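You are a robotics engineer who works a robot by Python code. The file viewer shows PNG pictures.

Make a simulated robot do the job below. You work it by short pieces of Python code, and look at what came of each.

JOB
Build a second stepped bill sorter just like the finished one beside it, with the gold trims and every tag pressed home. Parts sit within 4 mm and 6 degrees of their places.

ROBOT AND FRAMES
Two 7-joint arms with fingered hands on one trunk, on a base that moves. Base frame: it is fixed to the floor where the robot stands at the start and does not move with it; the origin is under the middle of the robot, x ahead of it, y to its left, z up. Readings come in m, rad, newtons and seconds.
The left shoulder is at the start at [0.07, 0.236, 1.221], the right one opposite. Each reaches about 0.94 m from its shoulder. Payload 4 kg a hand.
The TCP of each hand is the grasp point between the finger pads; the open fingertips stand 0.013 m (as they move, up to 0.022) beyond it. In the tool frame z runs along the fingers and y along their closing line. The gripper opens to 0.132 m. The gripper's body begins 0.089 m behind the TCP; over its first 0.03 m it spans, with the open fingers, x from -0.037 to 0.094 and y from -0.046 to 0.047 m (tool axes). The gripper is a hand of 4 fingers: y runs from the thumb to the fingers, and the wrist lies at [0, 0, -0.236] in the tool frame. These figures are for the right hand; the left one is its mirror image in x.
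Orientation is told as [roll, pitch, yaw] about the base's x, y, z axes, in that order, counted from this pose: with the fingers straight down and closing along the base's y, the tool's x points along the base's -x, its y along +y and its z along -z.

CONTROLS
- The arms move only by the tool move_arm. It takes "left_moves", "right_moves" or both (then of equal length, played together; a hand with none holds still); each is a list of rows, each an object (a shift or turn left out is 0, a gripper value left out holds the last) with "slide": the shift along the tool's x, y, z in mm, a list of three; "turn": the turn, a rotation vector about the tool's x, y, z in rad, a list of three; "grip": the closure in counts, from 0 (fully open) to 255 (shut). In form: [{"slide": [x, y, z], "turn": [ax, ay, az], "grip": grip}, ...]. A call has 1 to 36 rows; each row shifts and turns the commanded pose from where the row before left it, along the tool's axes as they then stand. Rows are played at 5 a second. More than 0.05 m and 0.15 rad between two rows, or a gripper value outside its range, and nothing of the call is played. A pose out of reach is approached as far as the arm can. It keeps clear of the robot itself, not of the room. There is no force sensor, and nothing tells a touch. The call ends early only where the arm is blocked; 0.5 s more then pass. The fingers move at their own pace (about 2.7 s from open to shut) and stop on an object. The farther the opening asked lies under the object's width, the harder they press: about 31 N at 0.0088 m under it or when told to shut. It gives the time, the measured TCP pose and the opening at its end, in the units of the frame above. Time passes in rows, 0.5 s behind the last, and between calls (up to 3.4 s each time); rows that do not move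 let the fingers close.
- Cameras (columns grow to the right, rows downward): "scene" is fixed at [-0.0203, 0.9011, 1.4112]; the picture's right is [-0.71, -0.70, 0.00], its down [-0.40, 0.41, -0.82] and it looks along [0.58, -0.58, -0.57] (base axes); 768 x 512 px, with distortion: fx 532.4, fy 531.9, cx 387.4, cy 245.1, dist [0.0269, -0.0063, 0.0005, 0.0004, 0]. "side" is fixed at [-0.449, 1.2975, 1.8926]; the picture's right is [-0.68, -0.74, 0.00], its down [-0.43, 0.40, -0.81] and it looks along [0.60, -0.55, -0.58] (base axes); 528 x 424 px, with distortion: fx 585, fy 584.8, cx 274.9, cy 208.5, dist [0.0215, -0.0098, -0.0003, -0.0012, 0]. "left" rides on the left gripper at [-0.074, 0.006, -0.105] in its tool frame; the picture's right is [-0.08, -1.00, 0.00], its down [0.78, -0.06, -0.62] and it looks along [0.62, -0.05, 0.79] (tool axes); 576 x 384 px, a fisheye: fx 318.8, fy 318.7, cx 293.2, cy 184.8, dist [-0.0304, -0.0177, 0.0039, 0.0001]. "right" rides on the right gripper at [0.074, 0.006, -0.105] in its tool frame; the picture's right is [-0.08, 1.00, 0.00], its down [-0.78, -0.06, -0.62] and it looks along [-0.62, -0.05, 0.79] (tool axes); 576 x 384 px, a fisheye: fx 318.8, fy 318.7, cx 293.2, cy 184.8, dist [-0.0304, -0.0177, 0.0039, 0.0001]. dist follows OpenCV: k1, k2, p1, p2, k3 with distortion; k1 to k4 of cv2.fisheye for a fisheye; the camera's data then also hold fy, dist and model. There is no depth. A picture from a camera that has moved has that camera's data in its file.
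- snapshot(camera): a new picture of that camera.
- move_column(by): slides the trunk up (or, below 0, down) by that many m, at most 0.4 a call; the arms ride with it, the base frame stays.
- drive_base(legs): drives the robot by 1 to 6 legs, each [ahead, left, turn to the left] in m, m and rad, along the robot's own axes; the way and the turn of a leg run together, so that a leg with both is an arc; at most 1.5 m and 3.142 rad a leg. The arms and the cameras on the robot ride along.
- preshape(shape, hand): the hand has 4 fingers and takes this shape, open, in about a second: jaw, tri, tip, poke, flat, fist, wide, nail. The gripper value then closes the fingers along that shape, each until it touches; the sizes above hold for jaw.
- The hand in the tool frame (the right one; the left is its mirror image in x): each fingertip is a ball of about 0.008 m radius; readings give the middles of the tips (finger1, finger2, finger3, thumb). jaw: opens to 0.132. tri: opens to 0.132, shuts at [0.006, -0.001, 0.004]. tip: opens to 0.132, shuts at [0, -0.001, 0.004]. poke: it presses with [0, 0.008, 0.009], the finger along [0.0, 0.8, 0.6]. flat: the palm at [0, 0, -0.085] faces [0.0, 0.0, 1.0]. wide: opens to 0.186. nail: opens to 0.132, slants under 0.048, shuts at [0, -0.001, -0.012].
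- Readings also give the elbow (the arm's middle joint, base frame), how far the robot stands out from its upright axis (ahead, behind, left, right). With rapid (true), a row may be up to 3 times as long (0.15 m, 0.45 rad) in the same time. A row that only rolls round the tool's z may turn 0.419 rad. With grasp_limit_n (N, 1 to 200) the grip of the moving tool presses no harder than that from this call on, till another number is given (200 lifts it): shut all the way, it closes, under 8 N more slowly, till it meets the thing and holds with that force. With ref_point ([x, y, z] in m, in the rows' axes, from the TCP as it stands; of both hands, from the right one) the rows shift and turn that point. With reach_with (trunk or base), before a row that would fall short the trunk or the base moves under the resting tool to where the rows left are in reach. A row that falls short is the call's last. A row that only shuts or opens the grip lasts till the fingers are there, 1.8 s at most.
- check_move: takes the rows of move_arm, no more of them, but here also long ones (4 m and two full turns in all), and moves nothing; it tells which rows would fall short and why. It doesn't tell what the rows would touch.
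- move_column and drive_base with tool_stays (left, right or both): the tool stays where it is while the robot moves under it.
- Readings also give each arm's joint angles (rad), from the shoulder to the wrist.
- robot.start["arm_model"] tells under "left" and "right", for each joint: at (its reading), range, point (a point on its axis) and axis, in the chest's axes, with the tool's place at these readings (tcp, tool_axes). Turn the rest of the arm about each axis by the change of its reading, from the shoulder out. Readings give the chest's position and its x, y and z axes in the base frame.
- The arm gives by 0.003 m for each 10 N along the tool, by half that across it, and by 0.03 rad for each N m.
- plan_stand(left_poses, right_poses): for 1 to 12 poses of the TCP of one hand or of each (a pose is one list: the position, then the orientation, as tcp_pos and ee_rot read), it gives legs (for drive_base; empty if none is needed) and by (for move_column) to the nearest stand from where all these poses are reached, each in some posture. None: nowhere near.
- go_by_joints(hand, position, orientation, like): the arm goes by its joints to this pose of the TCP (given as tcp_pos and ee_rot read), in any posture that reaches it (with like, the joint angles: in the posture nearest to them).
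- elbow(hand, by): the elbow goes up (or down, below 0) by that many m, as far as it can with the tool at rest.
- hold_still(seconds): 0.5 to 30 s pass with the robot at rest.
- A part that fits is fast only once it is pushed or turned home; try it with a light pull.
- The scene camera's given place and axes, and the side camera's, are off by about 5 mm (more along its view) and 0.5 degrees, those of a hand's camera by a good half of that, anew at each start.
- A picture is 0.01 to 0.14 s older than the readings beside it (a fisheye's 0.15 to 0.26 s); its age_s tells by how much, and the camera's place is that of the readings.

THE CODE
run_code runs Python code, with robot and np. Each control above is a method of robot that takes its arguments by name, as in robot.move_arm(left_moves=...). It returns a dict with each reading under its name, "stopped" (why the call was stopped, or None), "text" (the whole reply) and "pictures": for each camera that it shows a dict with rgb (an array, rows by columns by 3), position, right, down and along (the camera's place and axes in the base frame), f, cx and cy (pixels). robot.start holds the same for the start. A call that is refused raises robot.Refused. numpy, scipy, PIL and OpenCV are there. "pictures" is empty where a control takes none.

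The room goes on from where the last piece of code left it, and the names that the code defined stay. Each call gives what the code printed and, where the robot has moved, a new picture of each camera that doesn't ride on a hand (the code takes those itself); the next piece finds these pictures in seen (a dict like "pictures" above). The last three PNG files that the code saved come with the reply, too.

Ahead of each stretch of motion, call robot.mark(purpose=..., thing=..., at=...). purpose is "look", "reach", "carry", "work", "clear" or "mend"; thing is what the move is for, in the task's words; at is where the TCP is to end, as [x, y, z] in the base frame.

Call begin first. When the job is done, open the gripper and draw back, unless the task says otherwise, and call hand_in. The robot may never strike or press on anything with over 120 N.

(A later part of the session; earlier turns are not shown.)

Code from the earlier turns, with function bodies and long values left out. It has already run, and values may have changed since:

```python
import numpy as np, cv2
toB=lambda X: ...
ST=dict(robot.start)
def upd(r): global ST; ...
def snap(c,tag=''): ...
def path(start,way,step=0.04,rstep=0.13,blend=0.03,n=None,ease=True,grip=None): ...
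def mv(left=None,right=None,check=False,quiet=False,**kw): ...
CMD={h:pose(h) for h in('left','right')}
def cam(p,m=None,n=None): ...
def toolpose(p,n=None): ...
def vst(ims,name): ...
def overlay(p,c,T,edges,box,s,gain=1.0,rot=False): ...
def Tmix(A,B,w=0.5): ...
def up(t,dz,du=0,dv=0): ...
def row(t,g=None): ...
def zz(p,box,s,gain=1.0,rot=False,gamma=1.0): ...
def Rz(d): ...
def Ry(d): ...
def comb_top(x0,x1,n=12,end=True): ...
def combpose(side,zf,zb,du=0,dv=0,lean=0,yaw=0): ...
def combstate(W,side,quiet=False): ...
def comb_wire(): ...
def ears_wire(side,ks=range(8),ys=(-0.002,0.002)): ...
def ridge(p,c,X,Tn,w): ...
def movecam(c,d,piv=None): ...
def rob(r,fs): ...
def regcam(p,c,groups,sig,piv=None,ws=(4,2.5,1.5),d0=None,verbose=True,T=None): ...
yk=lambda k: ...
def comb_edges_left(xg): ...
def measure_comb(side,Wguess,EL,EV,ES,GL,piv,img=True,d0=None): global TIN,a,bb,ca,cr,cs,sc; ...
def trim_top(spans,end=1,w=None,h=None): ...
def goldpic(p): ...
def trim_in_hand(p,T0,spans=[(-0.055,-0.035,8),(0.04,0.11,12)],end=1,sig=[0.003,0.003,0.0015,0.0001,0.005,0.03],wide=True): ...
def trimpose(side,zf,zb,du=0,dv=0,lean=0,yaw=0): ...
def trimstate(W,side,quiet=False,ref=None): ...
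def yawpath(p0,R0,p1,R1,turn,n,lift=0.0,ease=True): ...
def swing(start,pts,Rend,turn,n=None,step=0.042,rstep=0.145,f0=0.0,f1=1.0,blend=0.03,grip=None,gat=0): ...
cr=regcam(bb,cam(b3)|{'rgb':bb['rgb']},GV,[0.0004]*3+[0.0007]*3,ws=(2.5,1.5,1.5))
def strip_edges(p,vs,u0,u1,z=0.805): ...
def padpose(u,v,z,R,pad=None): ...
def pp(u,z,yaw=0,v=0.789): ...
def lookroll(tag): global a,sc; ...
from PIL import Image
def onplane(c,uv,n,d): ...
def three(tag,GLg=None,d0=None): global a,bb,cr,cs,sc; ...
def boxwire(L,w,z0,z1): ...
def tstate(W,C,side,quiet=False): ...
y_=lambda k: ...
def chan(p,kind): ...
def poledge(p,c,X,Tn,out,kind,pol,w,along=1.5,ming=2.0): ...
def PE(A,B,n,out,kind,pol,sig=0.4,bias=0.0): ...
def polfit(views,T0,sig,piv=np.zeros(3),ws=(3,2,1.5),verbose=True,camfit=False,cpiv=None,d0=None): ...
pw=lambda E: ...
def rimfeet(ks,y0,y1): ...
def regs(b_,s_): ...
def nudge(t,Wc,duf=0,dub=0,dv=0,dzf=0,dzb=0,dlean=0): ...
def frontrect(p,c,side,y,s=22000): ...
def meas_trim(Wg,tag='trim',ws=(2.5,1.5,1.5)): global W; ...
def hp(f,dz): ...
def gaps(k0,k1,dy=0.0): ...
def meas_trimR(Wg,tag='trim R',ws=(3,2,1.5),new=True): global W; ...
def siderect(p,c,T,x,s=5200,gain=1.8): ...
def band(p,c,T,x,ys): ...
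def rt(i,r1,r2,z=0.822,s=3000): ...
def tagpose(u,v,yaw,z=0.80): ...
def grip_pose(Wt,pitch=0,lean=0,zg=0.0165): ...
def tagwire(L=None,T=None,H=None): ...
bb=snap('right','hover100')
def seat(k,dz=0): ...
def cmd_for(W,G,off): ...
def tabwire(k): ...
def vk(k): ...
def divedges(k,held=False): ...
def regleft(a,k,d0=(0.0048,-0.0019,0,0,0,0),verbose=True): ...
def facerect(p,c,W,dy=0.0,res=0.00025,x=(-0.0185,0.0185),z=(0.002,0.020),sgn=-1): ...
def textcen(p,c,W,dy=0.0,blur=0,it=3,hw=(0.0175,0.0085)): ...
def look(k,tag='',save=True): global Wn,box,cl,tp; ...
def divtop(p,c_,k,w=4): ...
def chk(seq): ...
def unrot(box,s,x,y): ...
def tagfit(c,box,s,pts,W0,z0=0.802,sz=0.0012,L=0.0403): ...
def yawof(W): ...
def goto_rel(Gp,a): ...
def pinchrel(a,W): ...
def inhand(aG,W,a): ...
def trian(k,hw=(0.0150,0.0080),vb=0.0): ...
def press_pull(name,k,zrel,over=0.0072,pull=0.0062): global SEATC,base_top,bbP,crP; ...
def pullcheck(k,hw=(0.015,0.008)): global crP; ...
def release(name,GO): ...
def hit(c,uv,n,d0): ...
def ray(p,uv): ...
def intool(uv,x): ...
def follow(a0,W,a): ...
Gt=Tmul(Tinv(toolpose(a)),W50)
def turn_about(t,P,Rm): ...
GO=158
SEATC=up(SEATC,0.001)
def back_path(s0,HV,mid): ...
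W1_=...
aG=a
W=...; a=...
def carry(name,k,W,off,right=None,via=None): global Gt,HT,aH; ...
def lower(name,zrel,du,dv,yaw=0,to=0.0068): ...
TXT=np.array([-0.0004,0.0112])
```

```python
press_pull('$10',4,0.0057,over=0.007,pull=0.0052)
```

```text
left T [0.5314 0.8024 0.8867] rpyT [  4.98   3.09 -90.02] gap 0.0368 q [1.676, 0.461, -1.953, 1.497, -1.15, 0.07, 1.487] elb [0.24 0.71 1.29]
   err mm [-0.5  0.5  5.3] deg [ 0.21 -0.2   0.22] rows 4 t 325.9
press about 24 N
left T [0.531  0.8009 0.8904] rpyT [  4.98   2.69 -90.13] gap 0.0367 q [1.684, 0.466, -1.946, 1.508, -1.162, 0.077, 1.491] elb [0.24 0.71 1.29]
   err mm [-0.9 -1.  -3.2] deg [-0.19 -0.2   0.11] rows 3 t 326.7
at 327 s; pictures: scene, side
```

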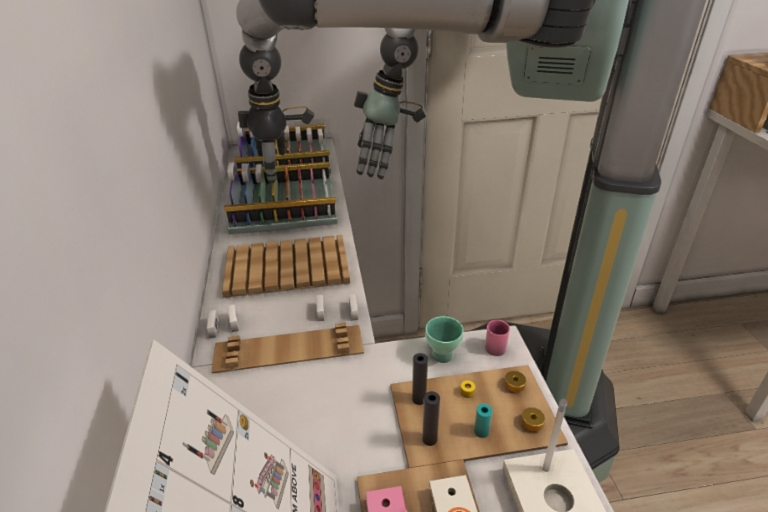

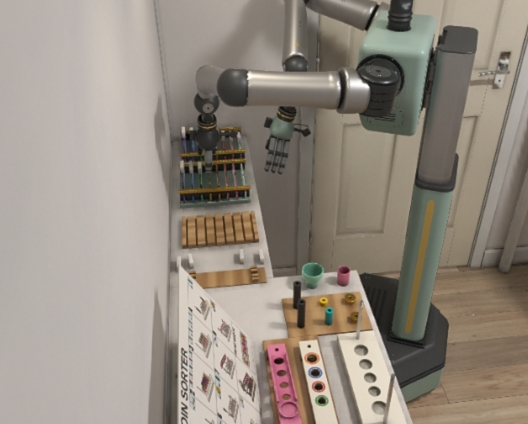

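```python
pullcheck(4)
```

```text
viewer [ 0.21  0.01  0.18  0.12  0.16 -0.4 ] scene [ 0.1  -0.29  0.72  0.02 -0.02 -0.5 ]
print pressed [-0.56 11.66] pulled [-0.68 12.83] divider before [0.89 0.9 ] pressed [0.76 0.5 ] pulled [2.12 1.53]
at 327 s; pictures: z2.png
```

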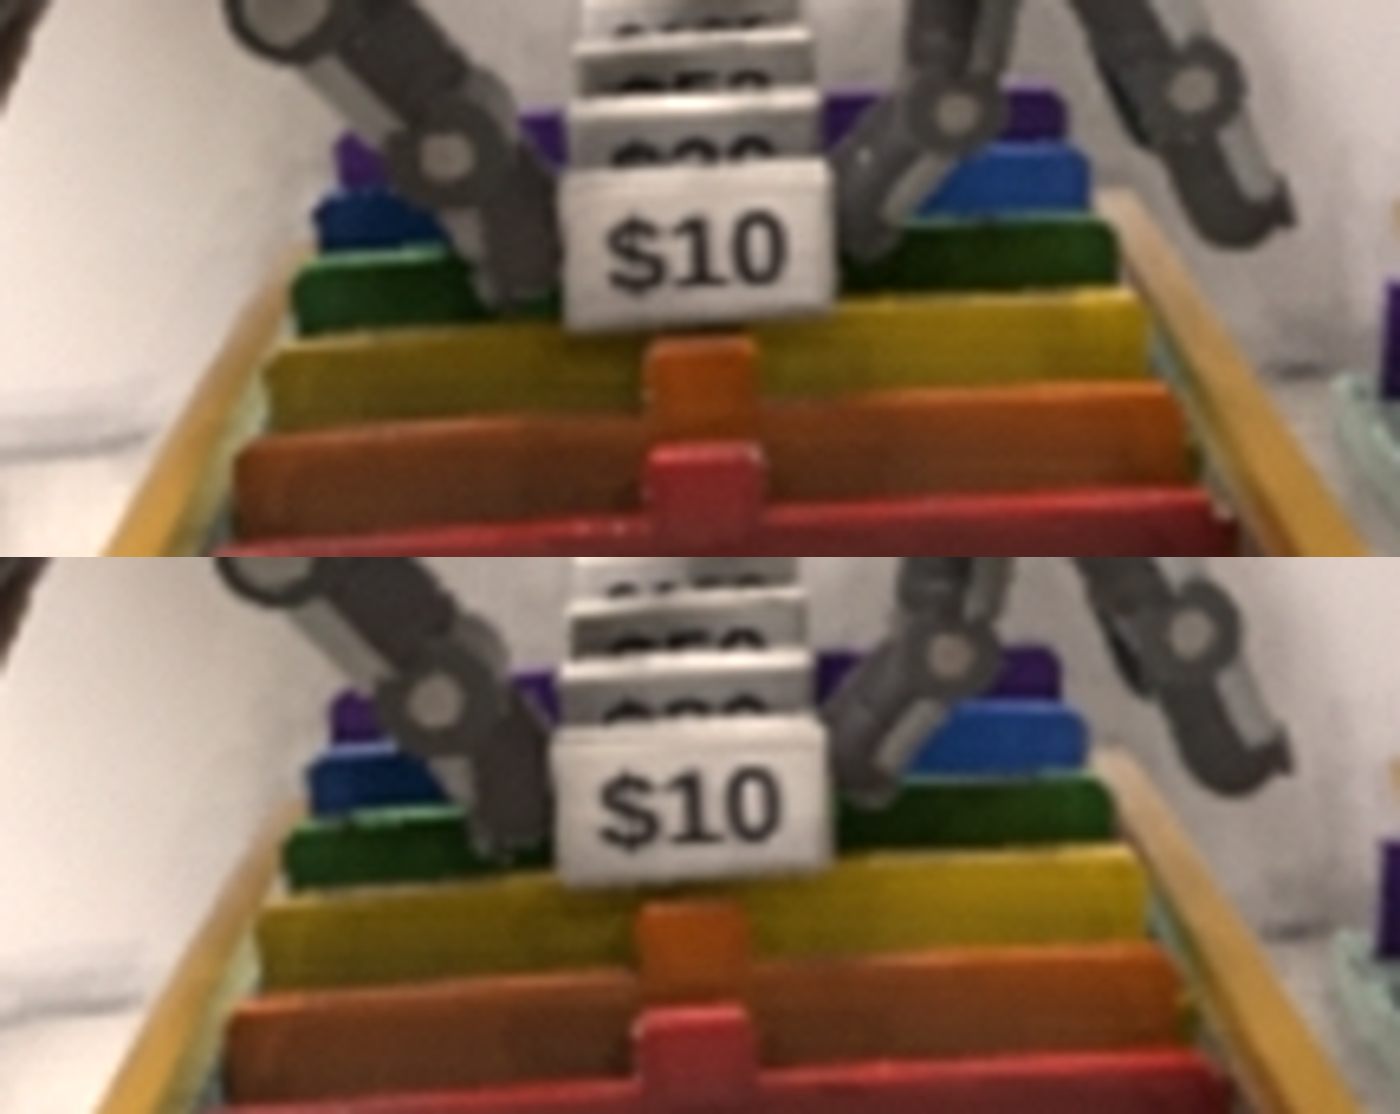

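```python
upd(robot.hold_still(seconds=0.5)); pullcheck(4)
```

```text
viewer [ 0.13 -0.13  0.55  0.25  0.12 -0.25] scene [ 0.29 -0.28  0.6   0.01 -0.02 -0.46]
print pressed [-0.56 11.66] pulled [ 0.17 14.66] divider before [0.89 0.9 ] pressed [0.76 0.5 ] pulled [4.17 2.95]
at 327 s; pictures: scene, side, z2.png
```

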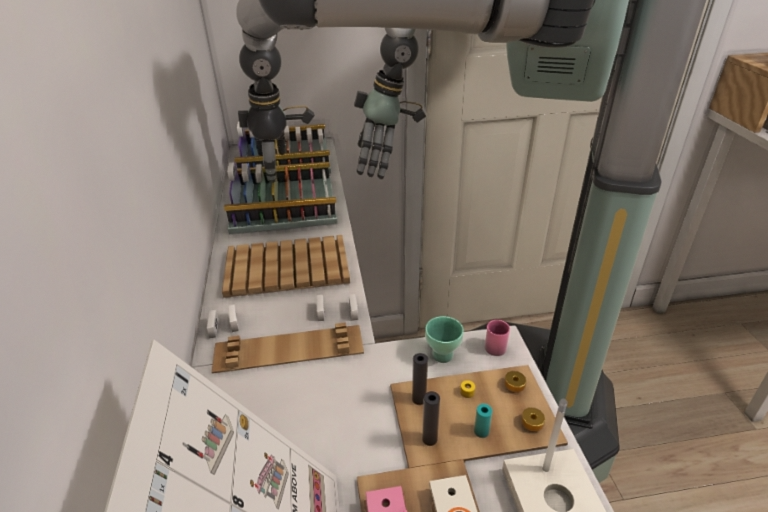

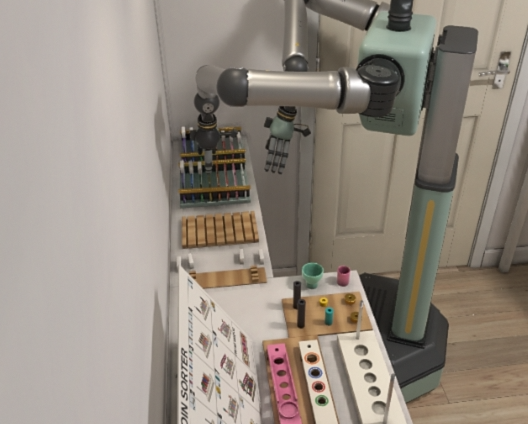

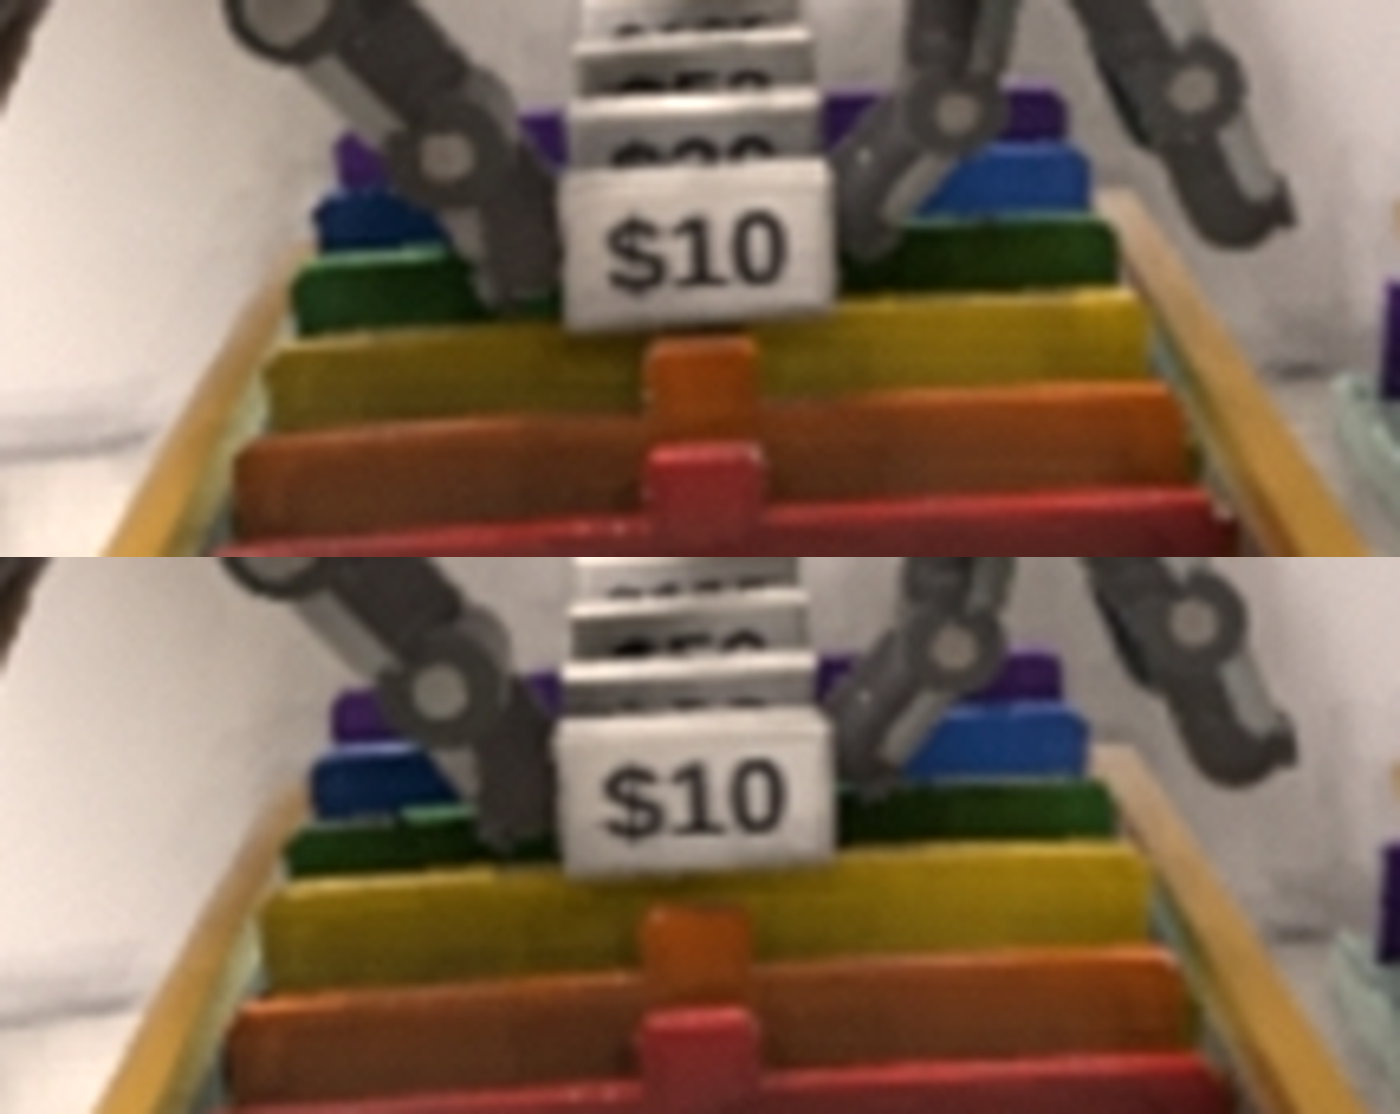

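```python
Wt=tagpose(0.146,0.6728,-1.5,z=0.801); Gp=grip_pose(Wt,3,4.5); HV=up(Gp,0.028,0.0,0.0025)
s0=up(SEATC,0.0008); s1=up(s0,0.014)
seq=[row(s1)]+path(s1,[up(s0,0.044),(np.array([0.43,0.785,s0[0][2]+0.04]),Tmix(s0,HV,0.2)[1]),up(HV,0.02,0.03,0.008),up(HV,0.002)],step=0.046,blend=0.04)+[row(HV)]
t=chk([row(s0)]+seq); print(t,len(seq)); print(np.round([r[0] for r in seq],3))
if t.startswith('every'):
    release('$10',GO)
    if ST['left_finger_gap']>0.044:
        robot.mark(purpose='reach',thing='$5 tag',at=list(toB(Gp[0])))
        mv(left=seq)
```

```text
every row is in reach 13
[[0.532 0.802 0.903]
 [0.531 0.802 0.925]
 [0.495 0.796 0.932]
 [0.451 0.788 0.93 ]
 [0.409 0.776 0.924]
 [0.368 0.76  0.915]
 [0.327 0.744 0.905]
 [0.286 0.727 0.896]
 [0.245 0.711 0.887]
 [0.205 0.695 0.877]
 [0.165 0.68  0.864]
 [0.146 0.675 0.853]
 [0.146 0.675 0.851]]
left T [0.5325 0.8005 0.8886] rpyT [  5.04   2.81 -90.13] gap 0.0502 q [1.677, 0.464, -1.946, 1.506, -1.155, 0.072, 1.491] elb [0.24 0.71 1.29]
   err mm [ 0.6 -1.3 -0.6] deg [-0.08 -0.25  0.1 ] rows 2 t 328.9
left T [0.1467 0.6736 0.8499] rpyT [  4.81   2.69 -91.22] gap 0.0502 q [1.714, 1.696, -2.079, 2.224, -1.189, -0.222, 0.897] elb [-0.1   0.5   1.25]
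   err mm [ 0.6 -1.5 -0.6] deg [-0.31 -0.31  0.26] rows 13 t 331.9
at 332 s; pictures: scene, side
```

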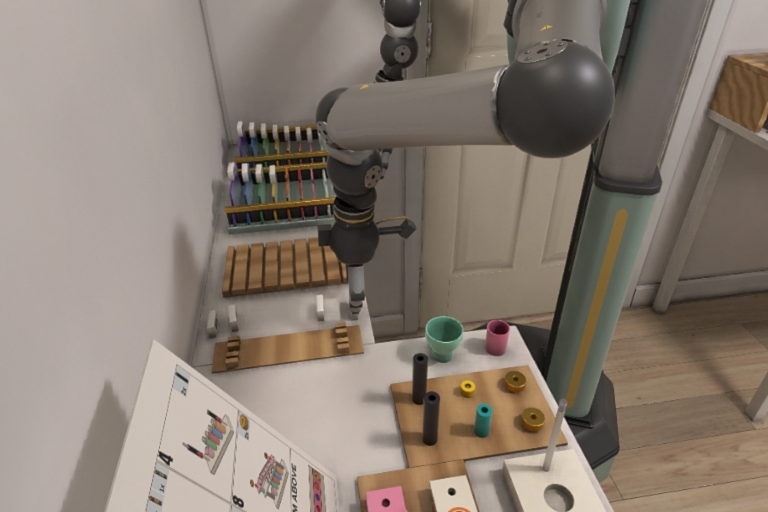

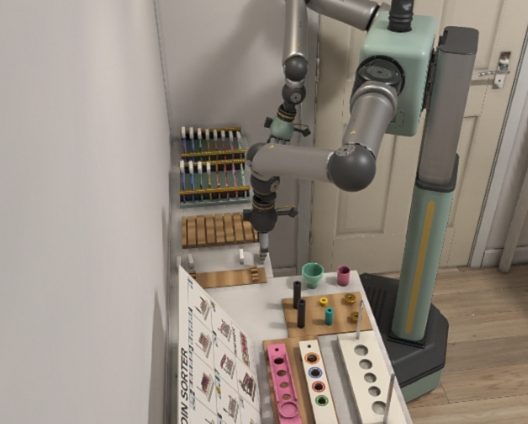

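```python
three('hover5'); c=cam(a); print(toolpose(a)[0],ST['left_fingertips'])
bx1=(190,70,430,230)
vst([overlay(a,c,[Wt],[tagwire()],bx1,5,rot=True),zz(a,bx1,5,rot=True)],'z1.png')
Image.fromarray(a['rgb']).rotate(180).resize((1152,768),Image.LANCZOS).save('z2.png')
zz(bb,(180,150,460,330),5,1.2,True).save('z3.png'); print([divtop(bb,cr,k,2) for k in (3,4,5,6,7)])
```

```text
viewer [-0.08 -0.18  0.52  0.22  0.31 -0.15] scene [-0.27 -0.23  0.96  0.04 -0.01 -0.59]
[0.1461 0.6726 0.8492] [[-0.0234, 0.1023, -0.0123], [0.0003, 0.033, 0.0053], [0.0229, 0.1021, -0.012], [-0.0007, -0.0349, 0.0046]]
[array([0.86, 0.81]), array([0.92, 0.97]), array([0.74, 0.66]), array([-1.6 ,  0.94]), array([-1.05, -0.98])]
at 332 s; pictures: z1.png, z2.png, z3.png
```

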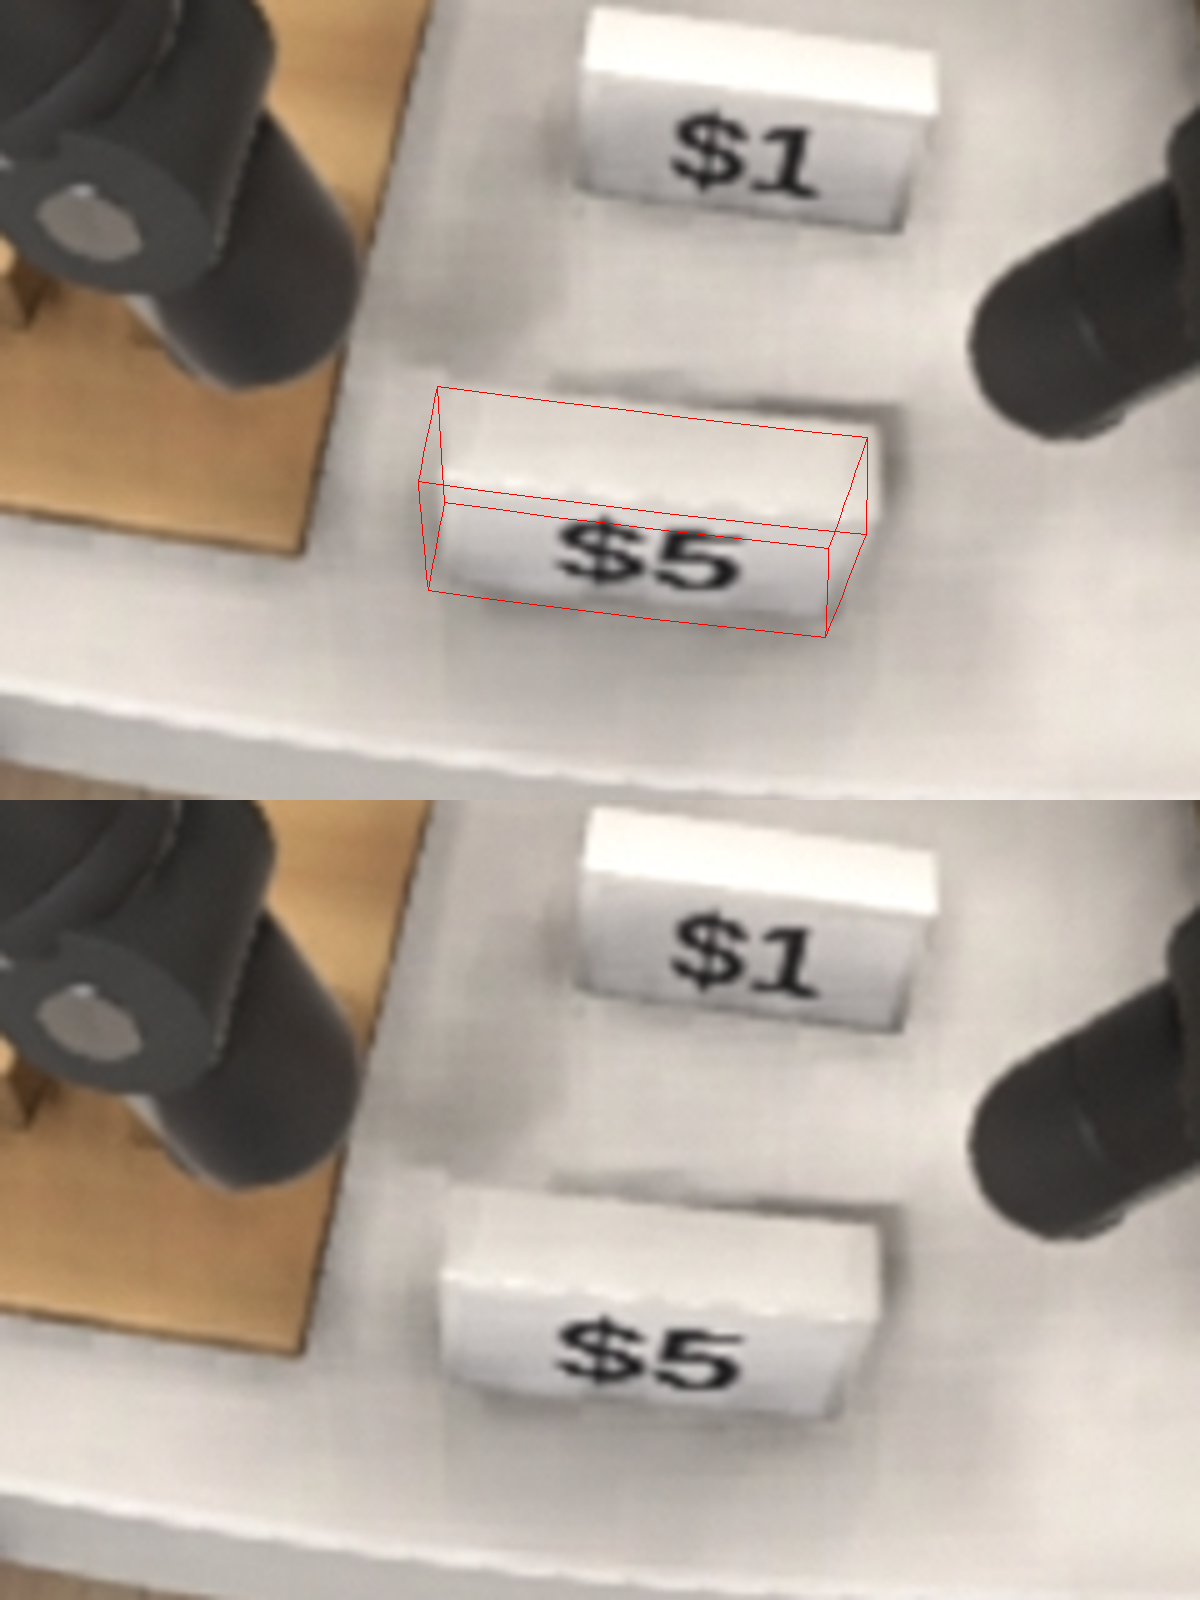

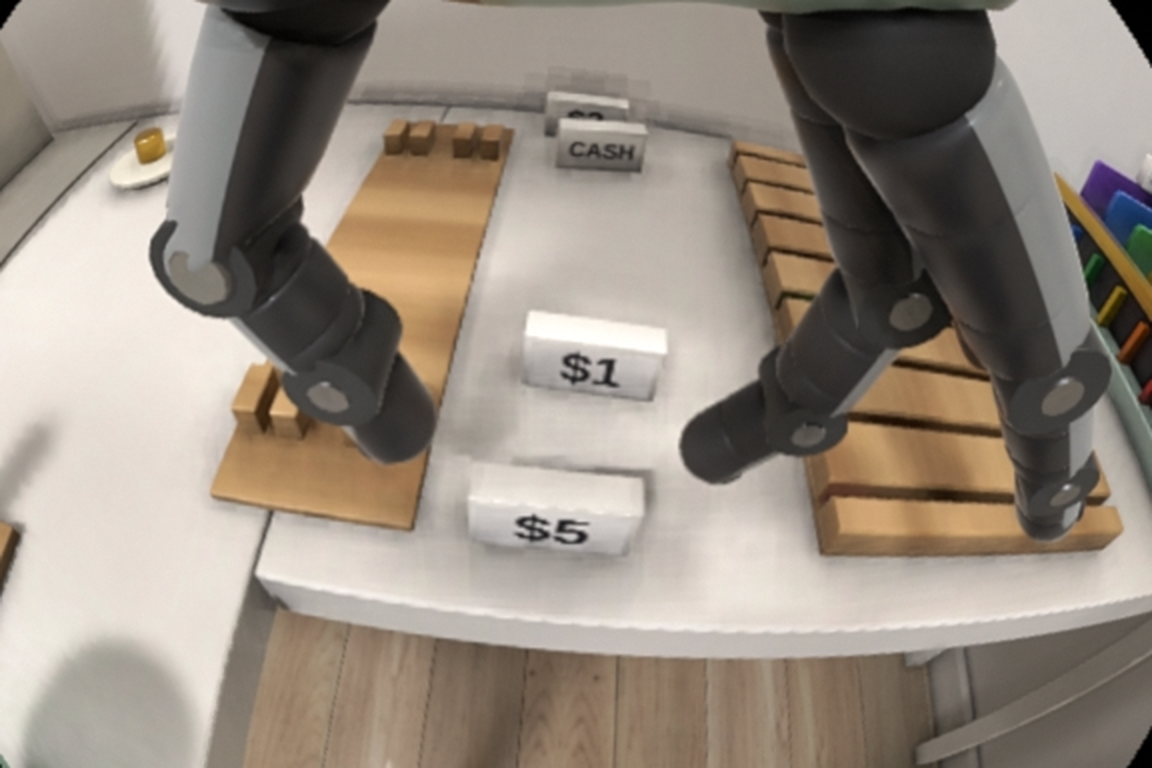

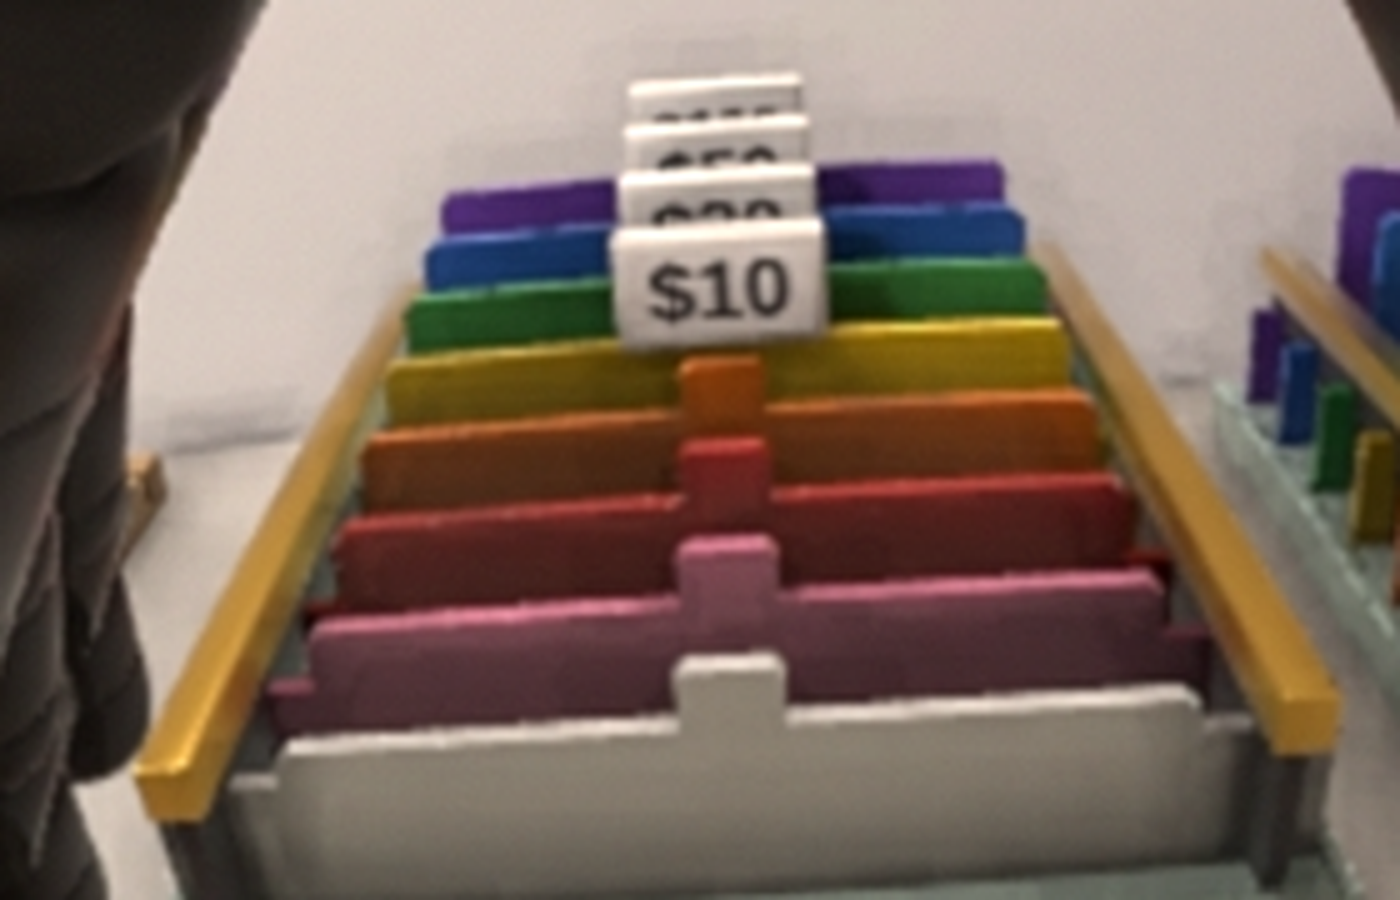

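```python
W5=tagfit(c,bx1,5,dict(tbl=(452,380),tbr=(878,426),tfr=(877,520),tfl=(440,473),bfr=(835,618),bfl=(448,580)),Wt,L=0.041,z0=0.801)
W1_=tagfit(c,bx1,5,dict(tbl=(593,8),tbr=(935,55),tfr=(937,112),tfl=(582,68),bfr=(902,232),bfl=(578,188)),W1_,L=0.041,z0=0.801)
a0=a; Wc=W5; Gp=grip_pose(W5,3,4.5,zg=0.0172); GC=goto_rel(Gp,a); print(Gp[0],GC[0])
mv(left=[row(up(GC,0.019)),row(up(GC,0.007)),row(up(GC,0.001)),row(GC)])
```

```text
[ 0.1474  0.6751 -0.6154  0.7997] rms px 0.38
[ 0.1559  0.7299 -2.0095  0.7996] rms px 0.56
[0.1475 0.6748 0.8219] [0.1474 0.6773 0.8232]
left T [0.148  0.6755 0.8217] rpyT [  4.64   2.58 -90.65] gap 0.0502 q [1.66, 1.639, -2.162, 2.159, -1.047, -0.262, 0.866] elb [-0.1   0.52  1.25]
   err mm [ 0.6 -1.8 -1.5] deg [-0.42 -0.14 -0.04] rows 4 t 333.0
at 333 s; pictures: scene, side
```

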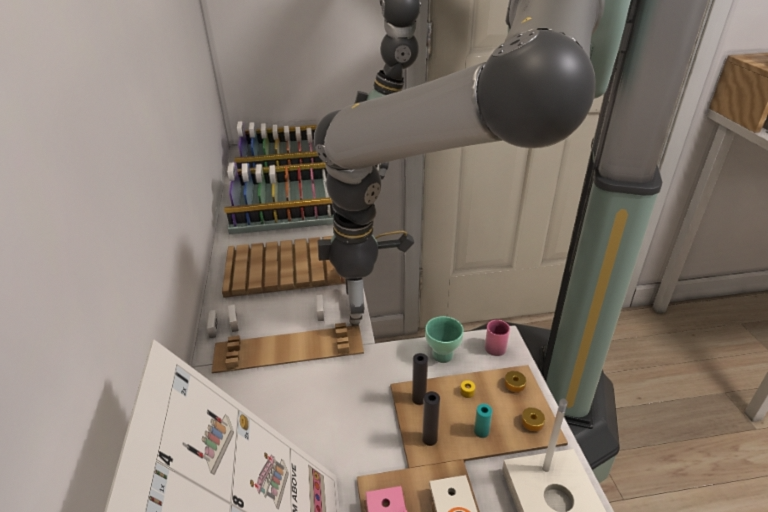

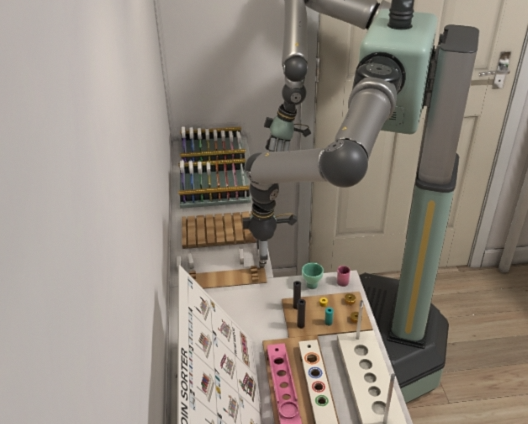

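```python
def grab(Wc):
    global a,c,W,TXT,aG
    a=snap('left','at'); c=cam(a); print(toolpose(a)[0]); aG=a
    W,TXT=follow(a0,Wc,a); r=pinchrel(a,W); b=(190,100,430,240)
    I1=overlay(a,c,[W],[tagwire(0.041)],b,5,rot=True)
    if abs(r[1])<2.0 and abs(r[0])<3.5:
        mv(left=[row(CMD['left'],255)],grasp_limit_n=26); print(ST['left_fingertips'])
        a=snap('left','grip'); c=cam(a); W,TXT=follow(a0,Wc,a); r=pinchrel(a,W)
    vst([I1,overlay(a,c,[W],[tagwire(0.041)],b,5,rot=True)],'z1.png')
grab(Wc)
```

```text
[0.1458 0.6756 0.8221]
shift [-0.87  0.19] text [-0.38  9.69]
pinch centre in the tag frame [-0.7  0.5 17.4]
left T [0.148  0.6757 0.8219] rpyT [  4.7    2.58 -90.65] gap 0.0362 q [1.662, 1.639, -2.162, 2.161, -1.049, -0.262, 0.866] elb [-0.1   0.52  1.25]
   err mm [ 0.6 -1.6 -1.3] deg [-0.42 -0.19 -0.04] rows 1 t 334.1
[[-0.0234, 0.099, -0.0091], [0.0002, 0.0253, 0.0052], [0.0225, 0.0995, -0.0094], [-0.0004, -0.028, 0.0029]]
shift [-1.88  0.8 ] text [-0.38  9.69]
pinch centre in the tag frame [ 0.3  0.  17.6]
at 334 s; pictures: scene, side, z1.png
```

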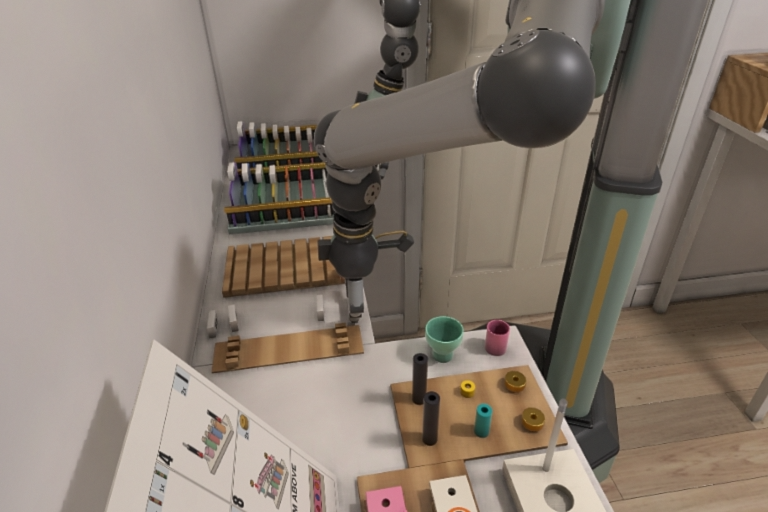

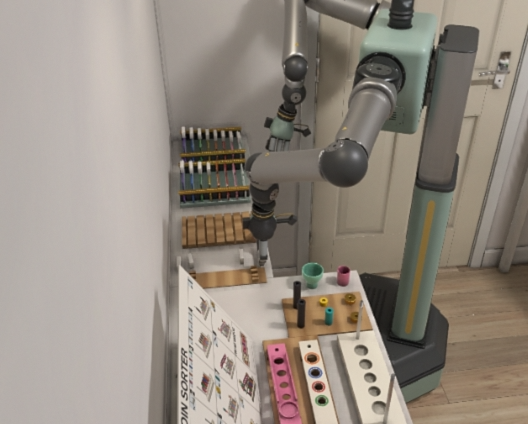

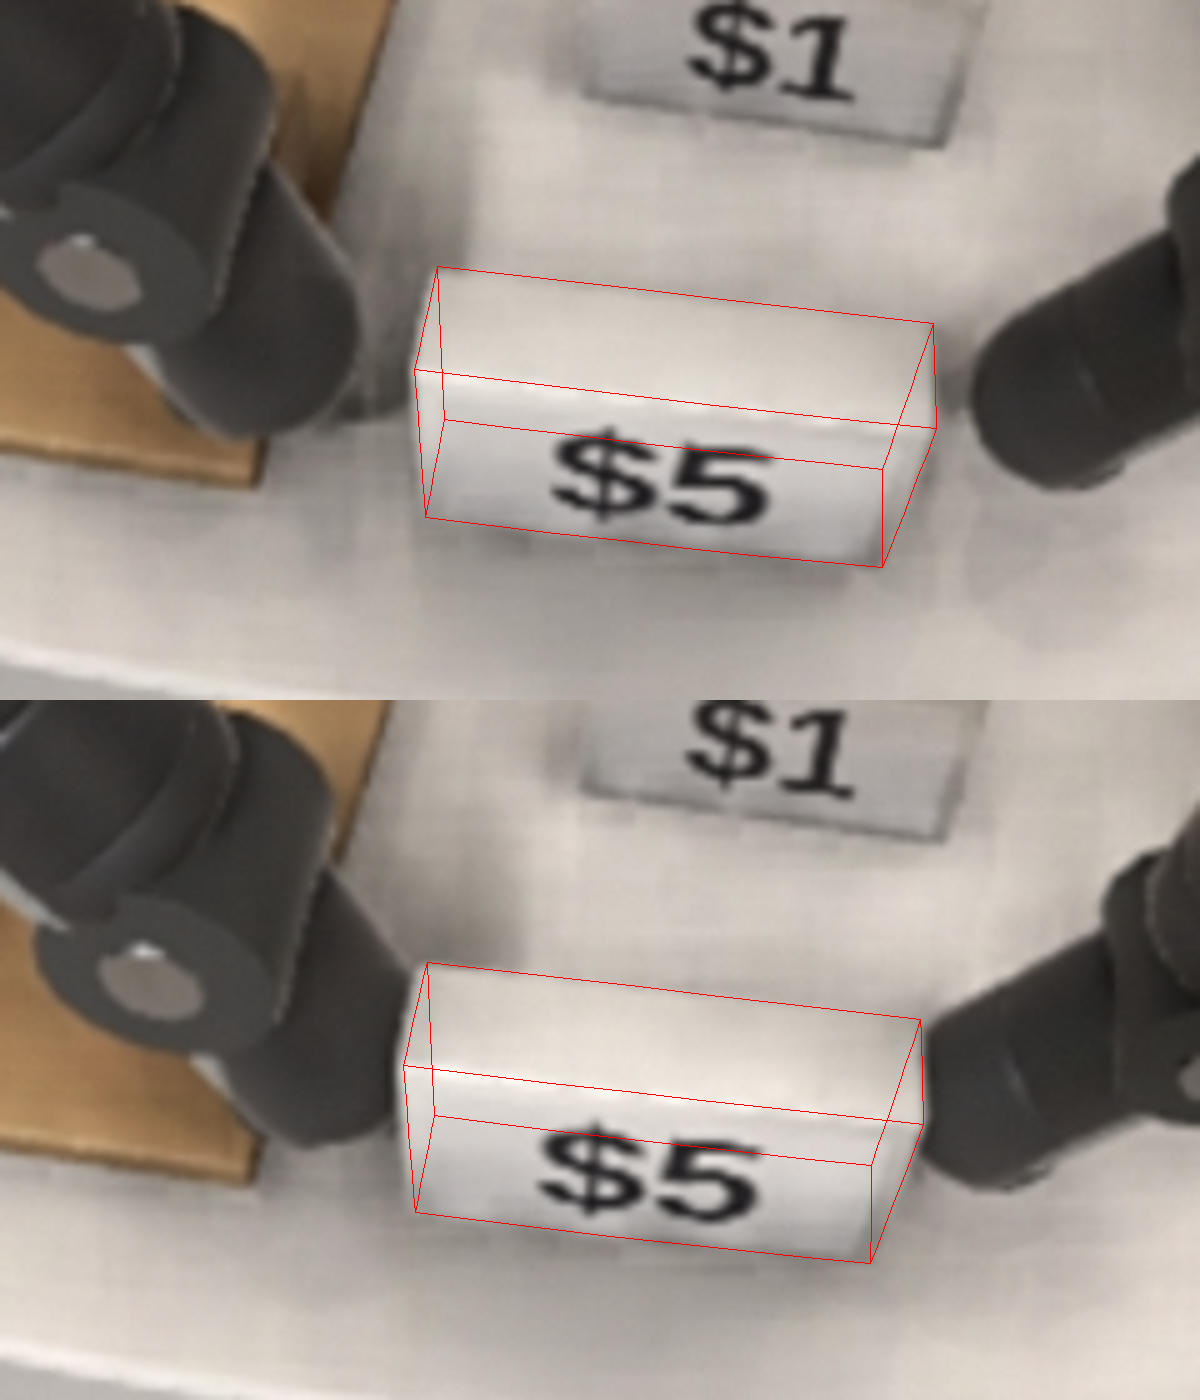

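```python
carry('$5',3,W,(0.0022,-0.0024,0.0),via=0.765)
```

```text
[0.5315 0.7733 0.8995] [ 2.6 -4.8 -0.8]
14 every row is in reach
[[0.147 0.677 0.835]
 [0.152 0.677 0.857]
 [0.182 0.687 0.878]
 [0.223 0.702 0.887]
 [0.263 0.718 0.897]
 [0.303 0.733 0.906]
 [0.344 0.748 0.916]
 [0.385 0.761 0.924]
 [0.428 0.767 0.926]
 [0.472 0.77  0.925]
 [0.515 0.773 0.922]
 [0.532 0.773 0.909]
 [0.532 0.773 0.901]
 [0.532 0.773 0.9  ]]
left T [0.5324 0.771  0.8994] rpyT [  5.04   2.52 -90.54] gap 0.0363 q [1.679, 0.489, -1.909, 1.614, -1.189, 0.038, 1.559] elb [0.23 0.71 1.3 ]
   err mm [ 0.8 -2.3 -0.1] deg [-0.07 -0.24  0.11] rows 14 t 337.4
at 337 s; pictures: scene, side
```

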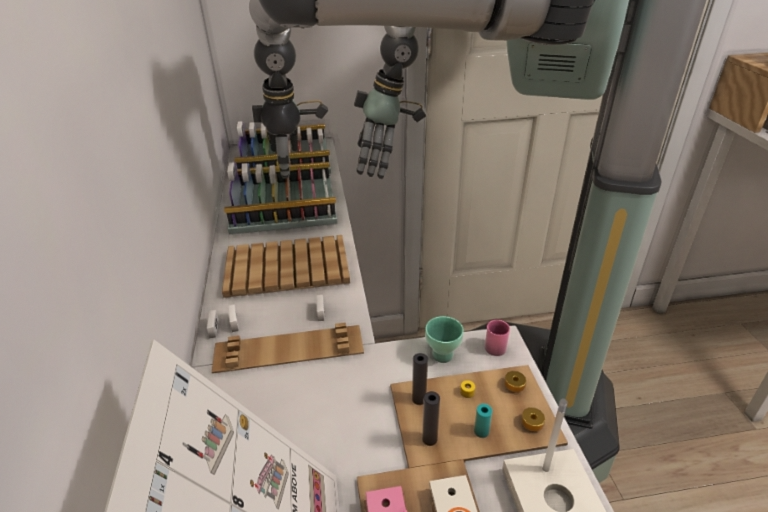

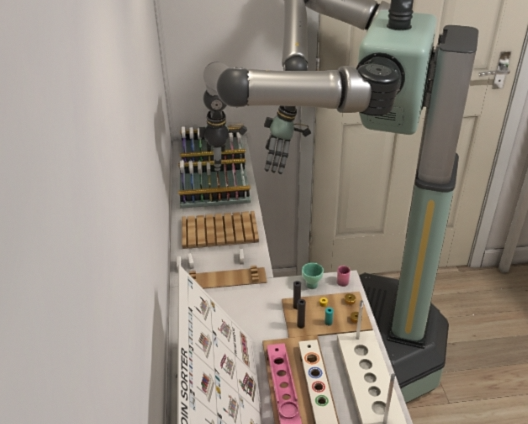

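```python
TXT=np.array([-0.0004,0.0112]); rel=look(3); W2,rel2=trian(3,vb=0.0003,hw=(0.012,0.008))
```

```text
viewer [-0.05 -0.19  0.4   0.13  0.2  -0.1 ] scene [ 0.22 -0.35  1.11 -0.01 -0.03 -0.32]
left d [ 3.3 -1.6 -1.9 -3.7  1.5 -3.6] rel mm [ 1.15 -1.81 14.32] deg [-0.28 -0.28 -0.22]
text left [-0.87 11.71] viewer [-1.52 13.26] seen-cmd [ 3.2 -4.1 -1. ]
triangulated rel [ 0.62 -3.35 17.18] viewer x - left x -0.55 div top in viewer [0.76 0.88] in left [0.23 0.15]
at 337 s; pictures: z1.png
```

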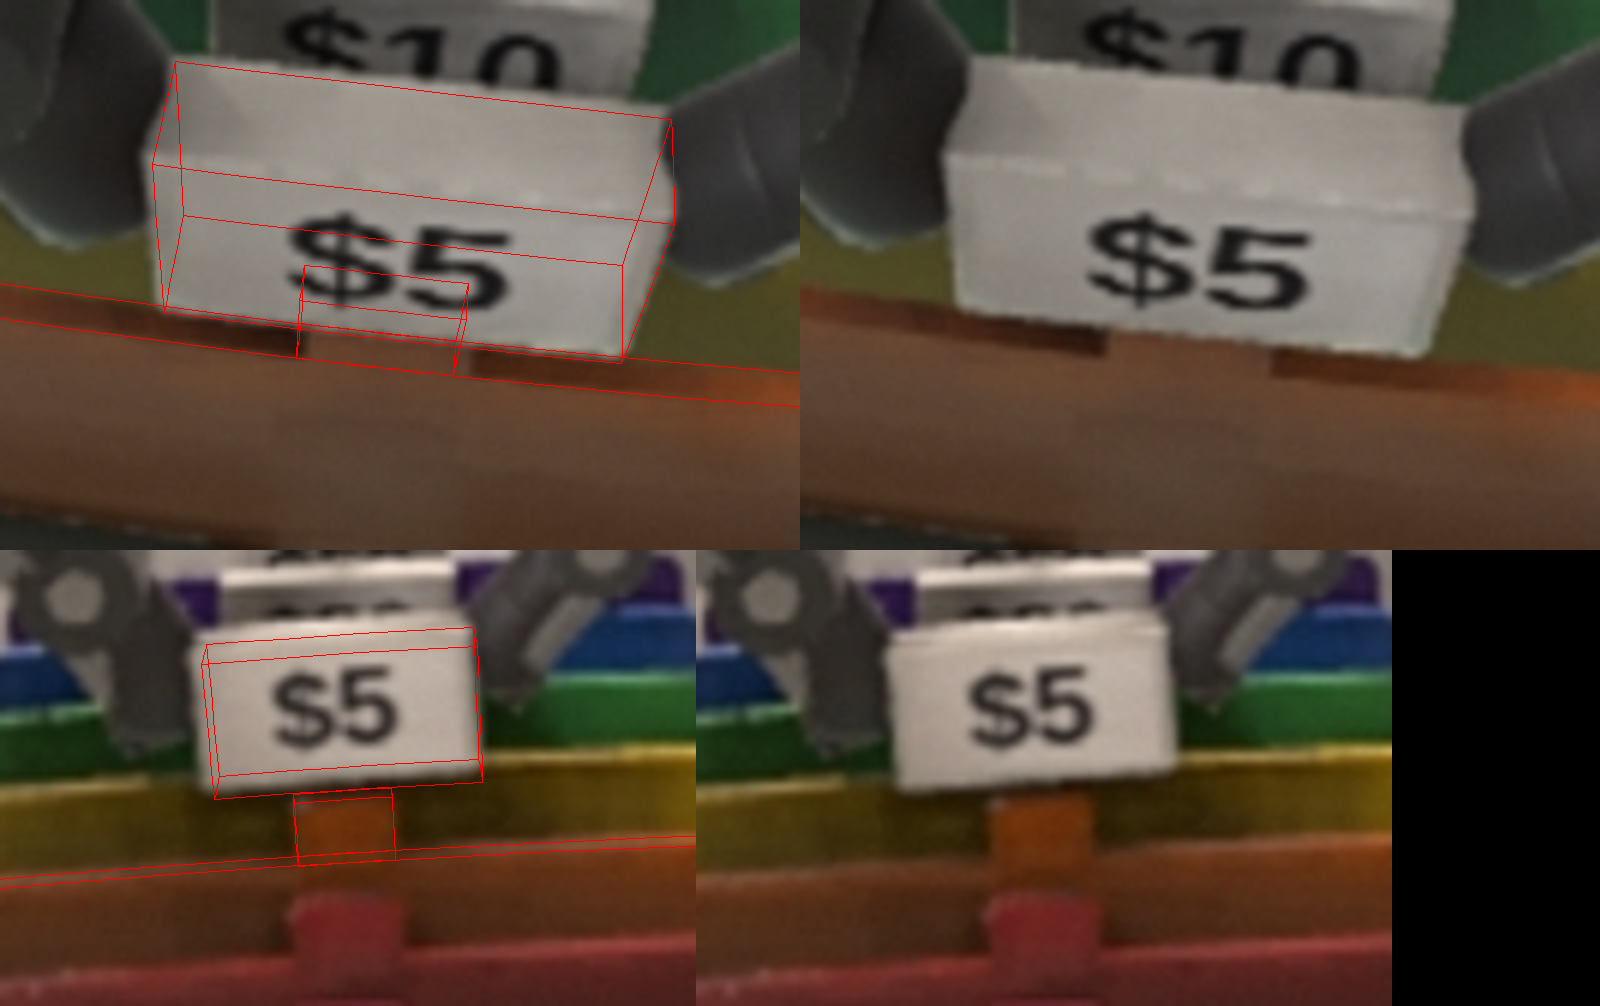

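```python
s0=CMD['left']; zrel=0.016
t1=up(s0,0.0068-zrel,0.0,0.0031)
robot.mark(purpose='work',thing='$5 tag',at=list(toB(t1[0])))
mv(left=[row(up(t1,0.0085)),row(up(t1,0.0055)),row(up(t1,0.0012)),row(t1)])
```

```text
left T [0.5312 0.776  0.8947] rpyT [  5.21   2.41 -90.59] gap 0.0365 q [1.667, 0.485, -1.913, 1.592, -1.176, 0.033, 1.539] elb [0.24 0.71 1.29]
   err mm [-0.4 -0.4  4.4] deg [-0.18 -0.42  0.04] rows 4 t 338.3
at 338 s; pictures: scene, side
```

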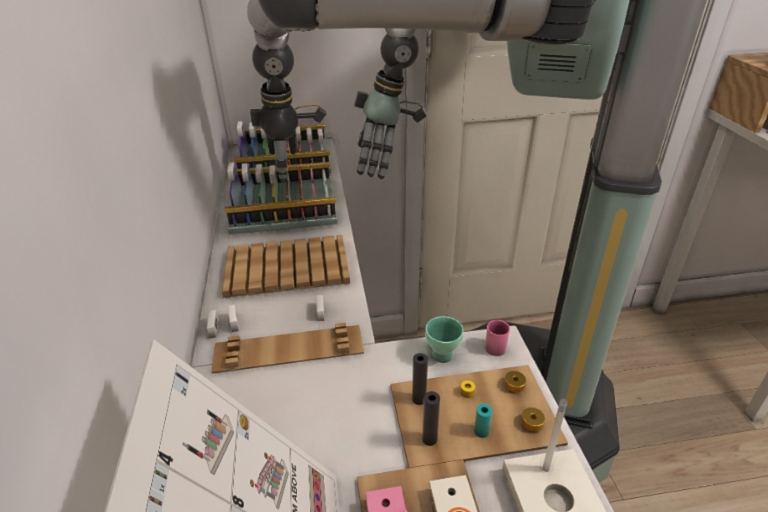

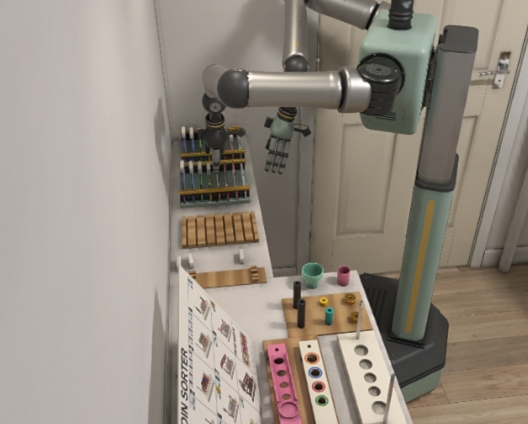

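```python
rel=look(3); W2,rel2=trian(3,vb=0.0003,hw=(0.012,0.008))
```

```text
viewer [-0.03 -0.25  0.4   0.11  0.19 -0.11] scene [ 0.49 -0.18  0.83  0.01 -0.03 -0.38]
left d [ 5.6 -2.2  1.9 -0.   1.2 -2.5] rel mm [ 2.25  1.99 10.71] deg [-0.09 -0.41 -0.12]
text left [-0.86 11.89] viewer [-2.63 11.63] seen-cmd [ 4.3 -3.5  4.6]
triangulated rel [ 1.77  1.97 11.46] viewer x - left x -1.76 div top in viewer [0.45 0.63] in left [-0.19 -0.17]
at 338 s; pictures: z1.png
```

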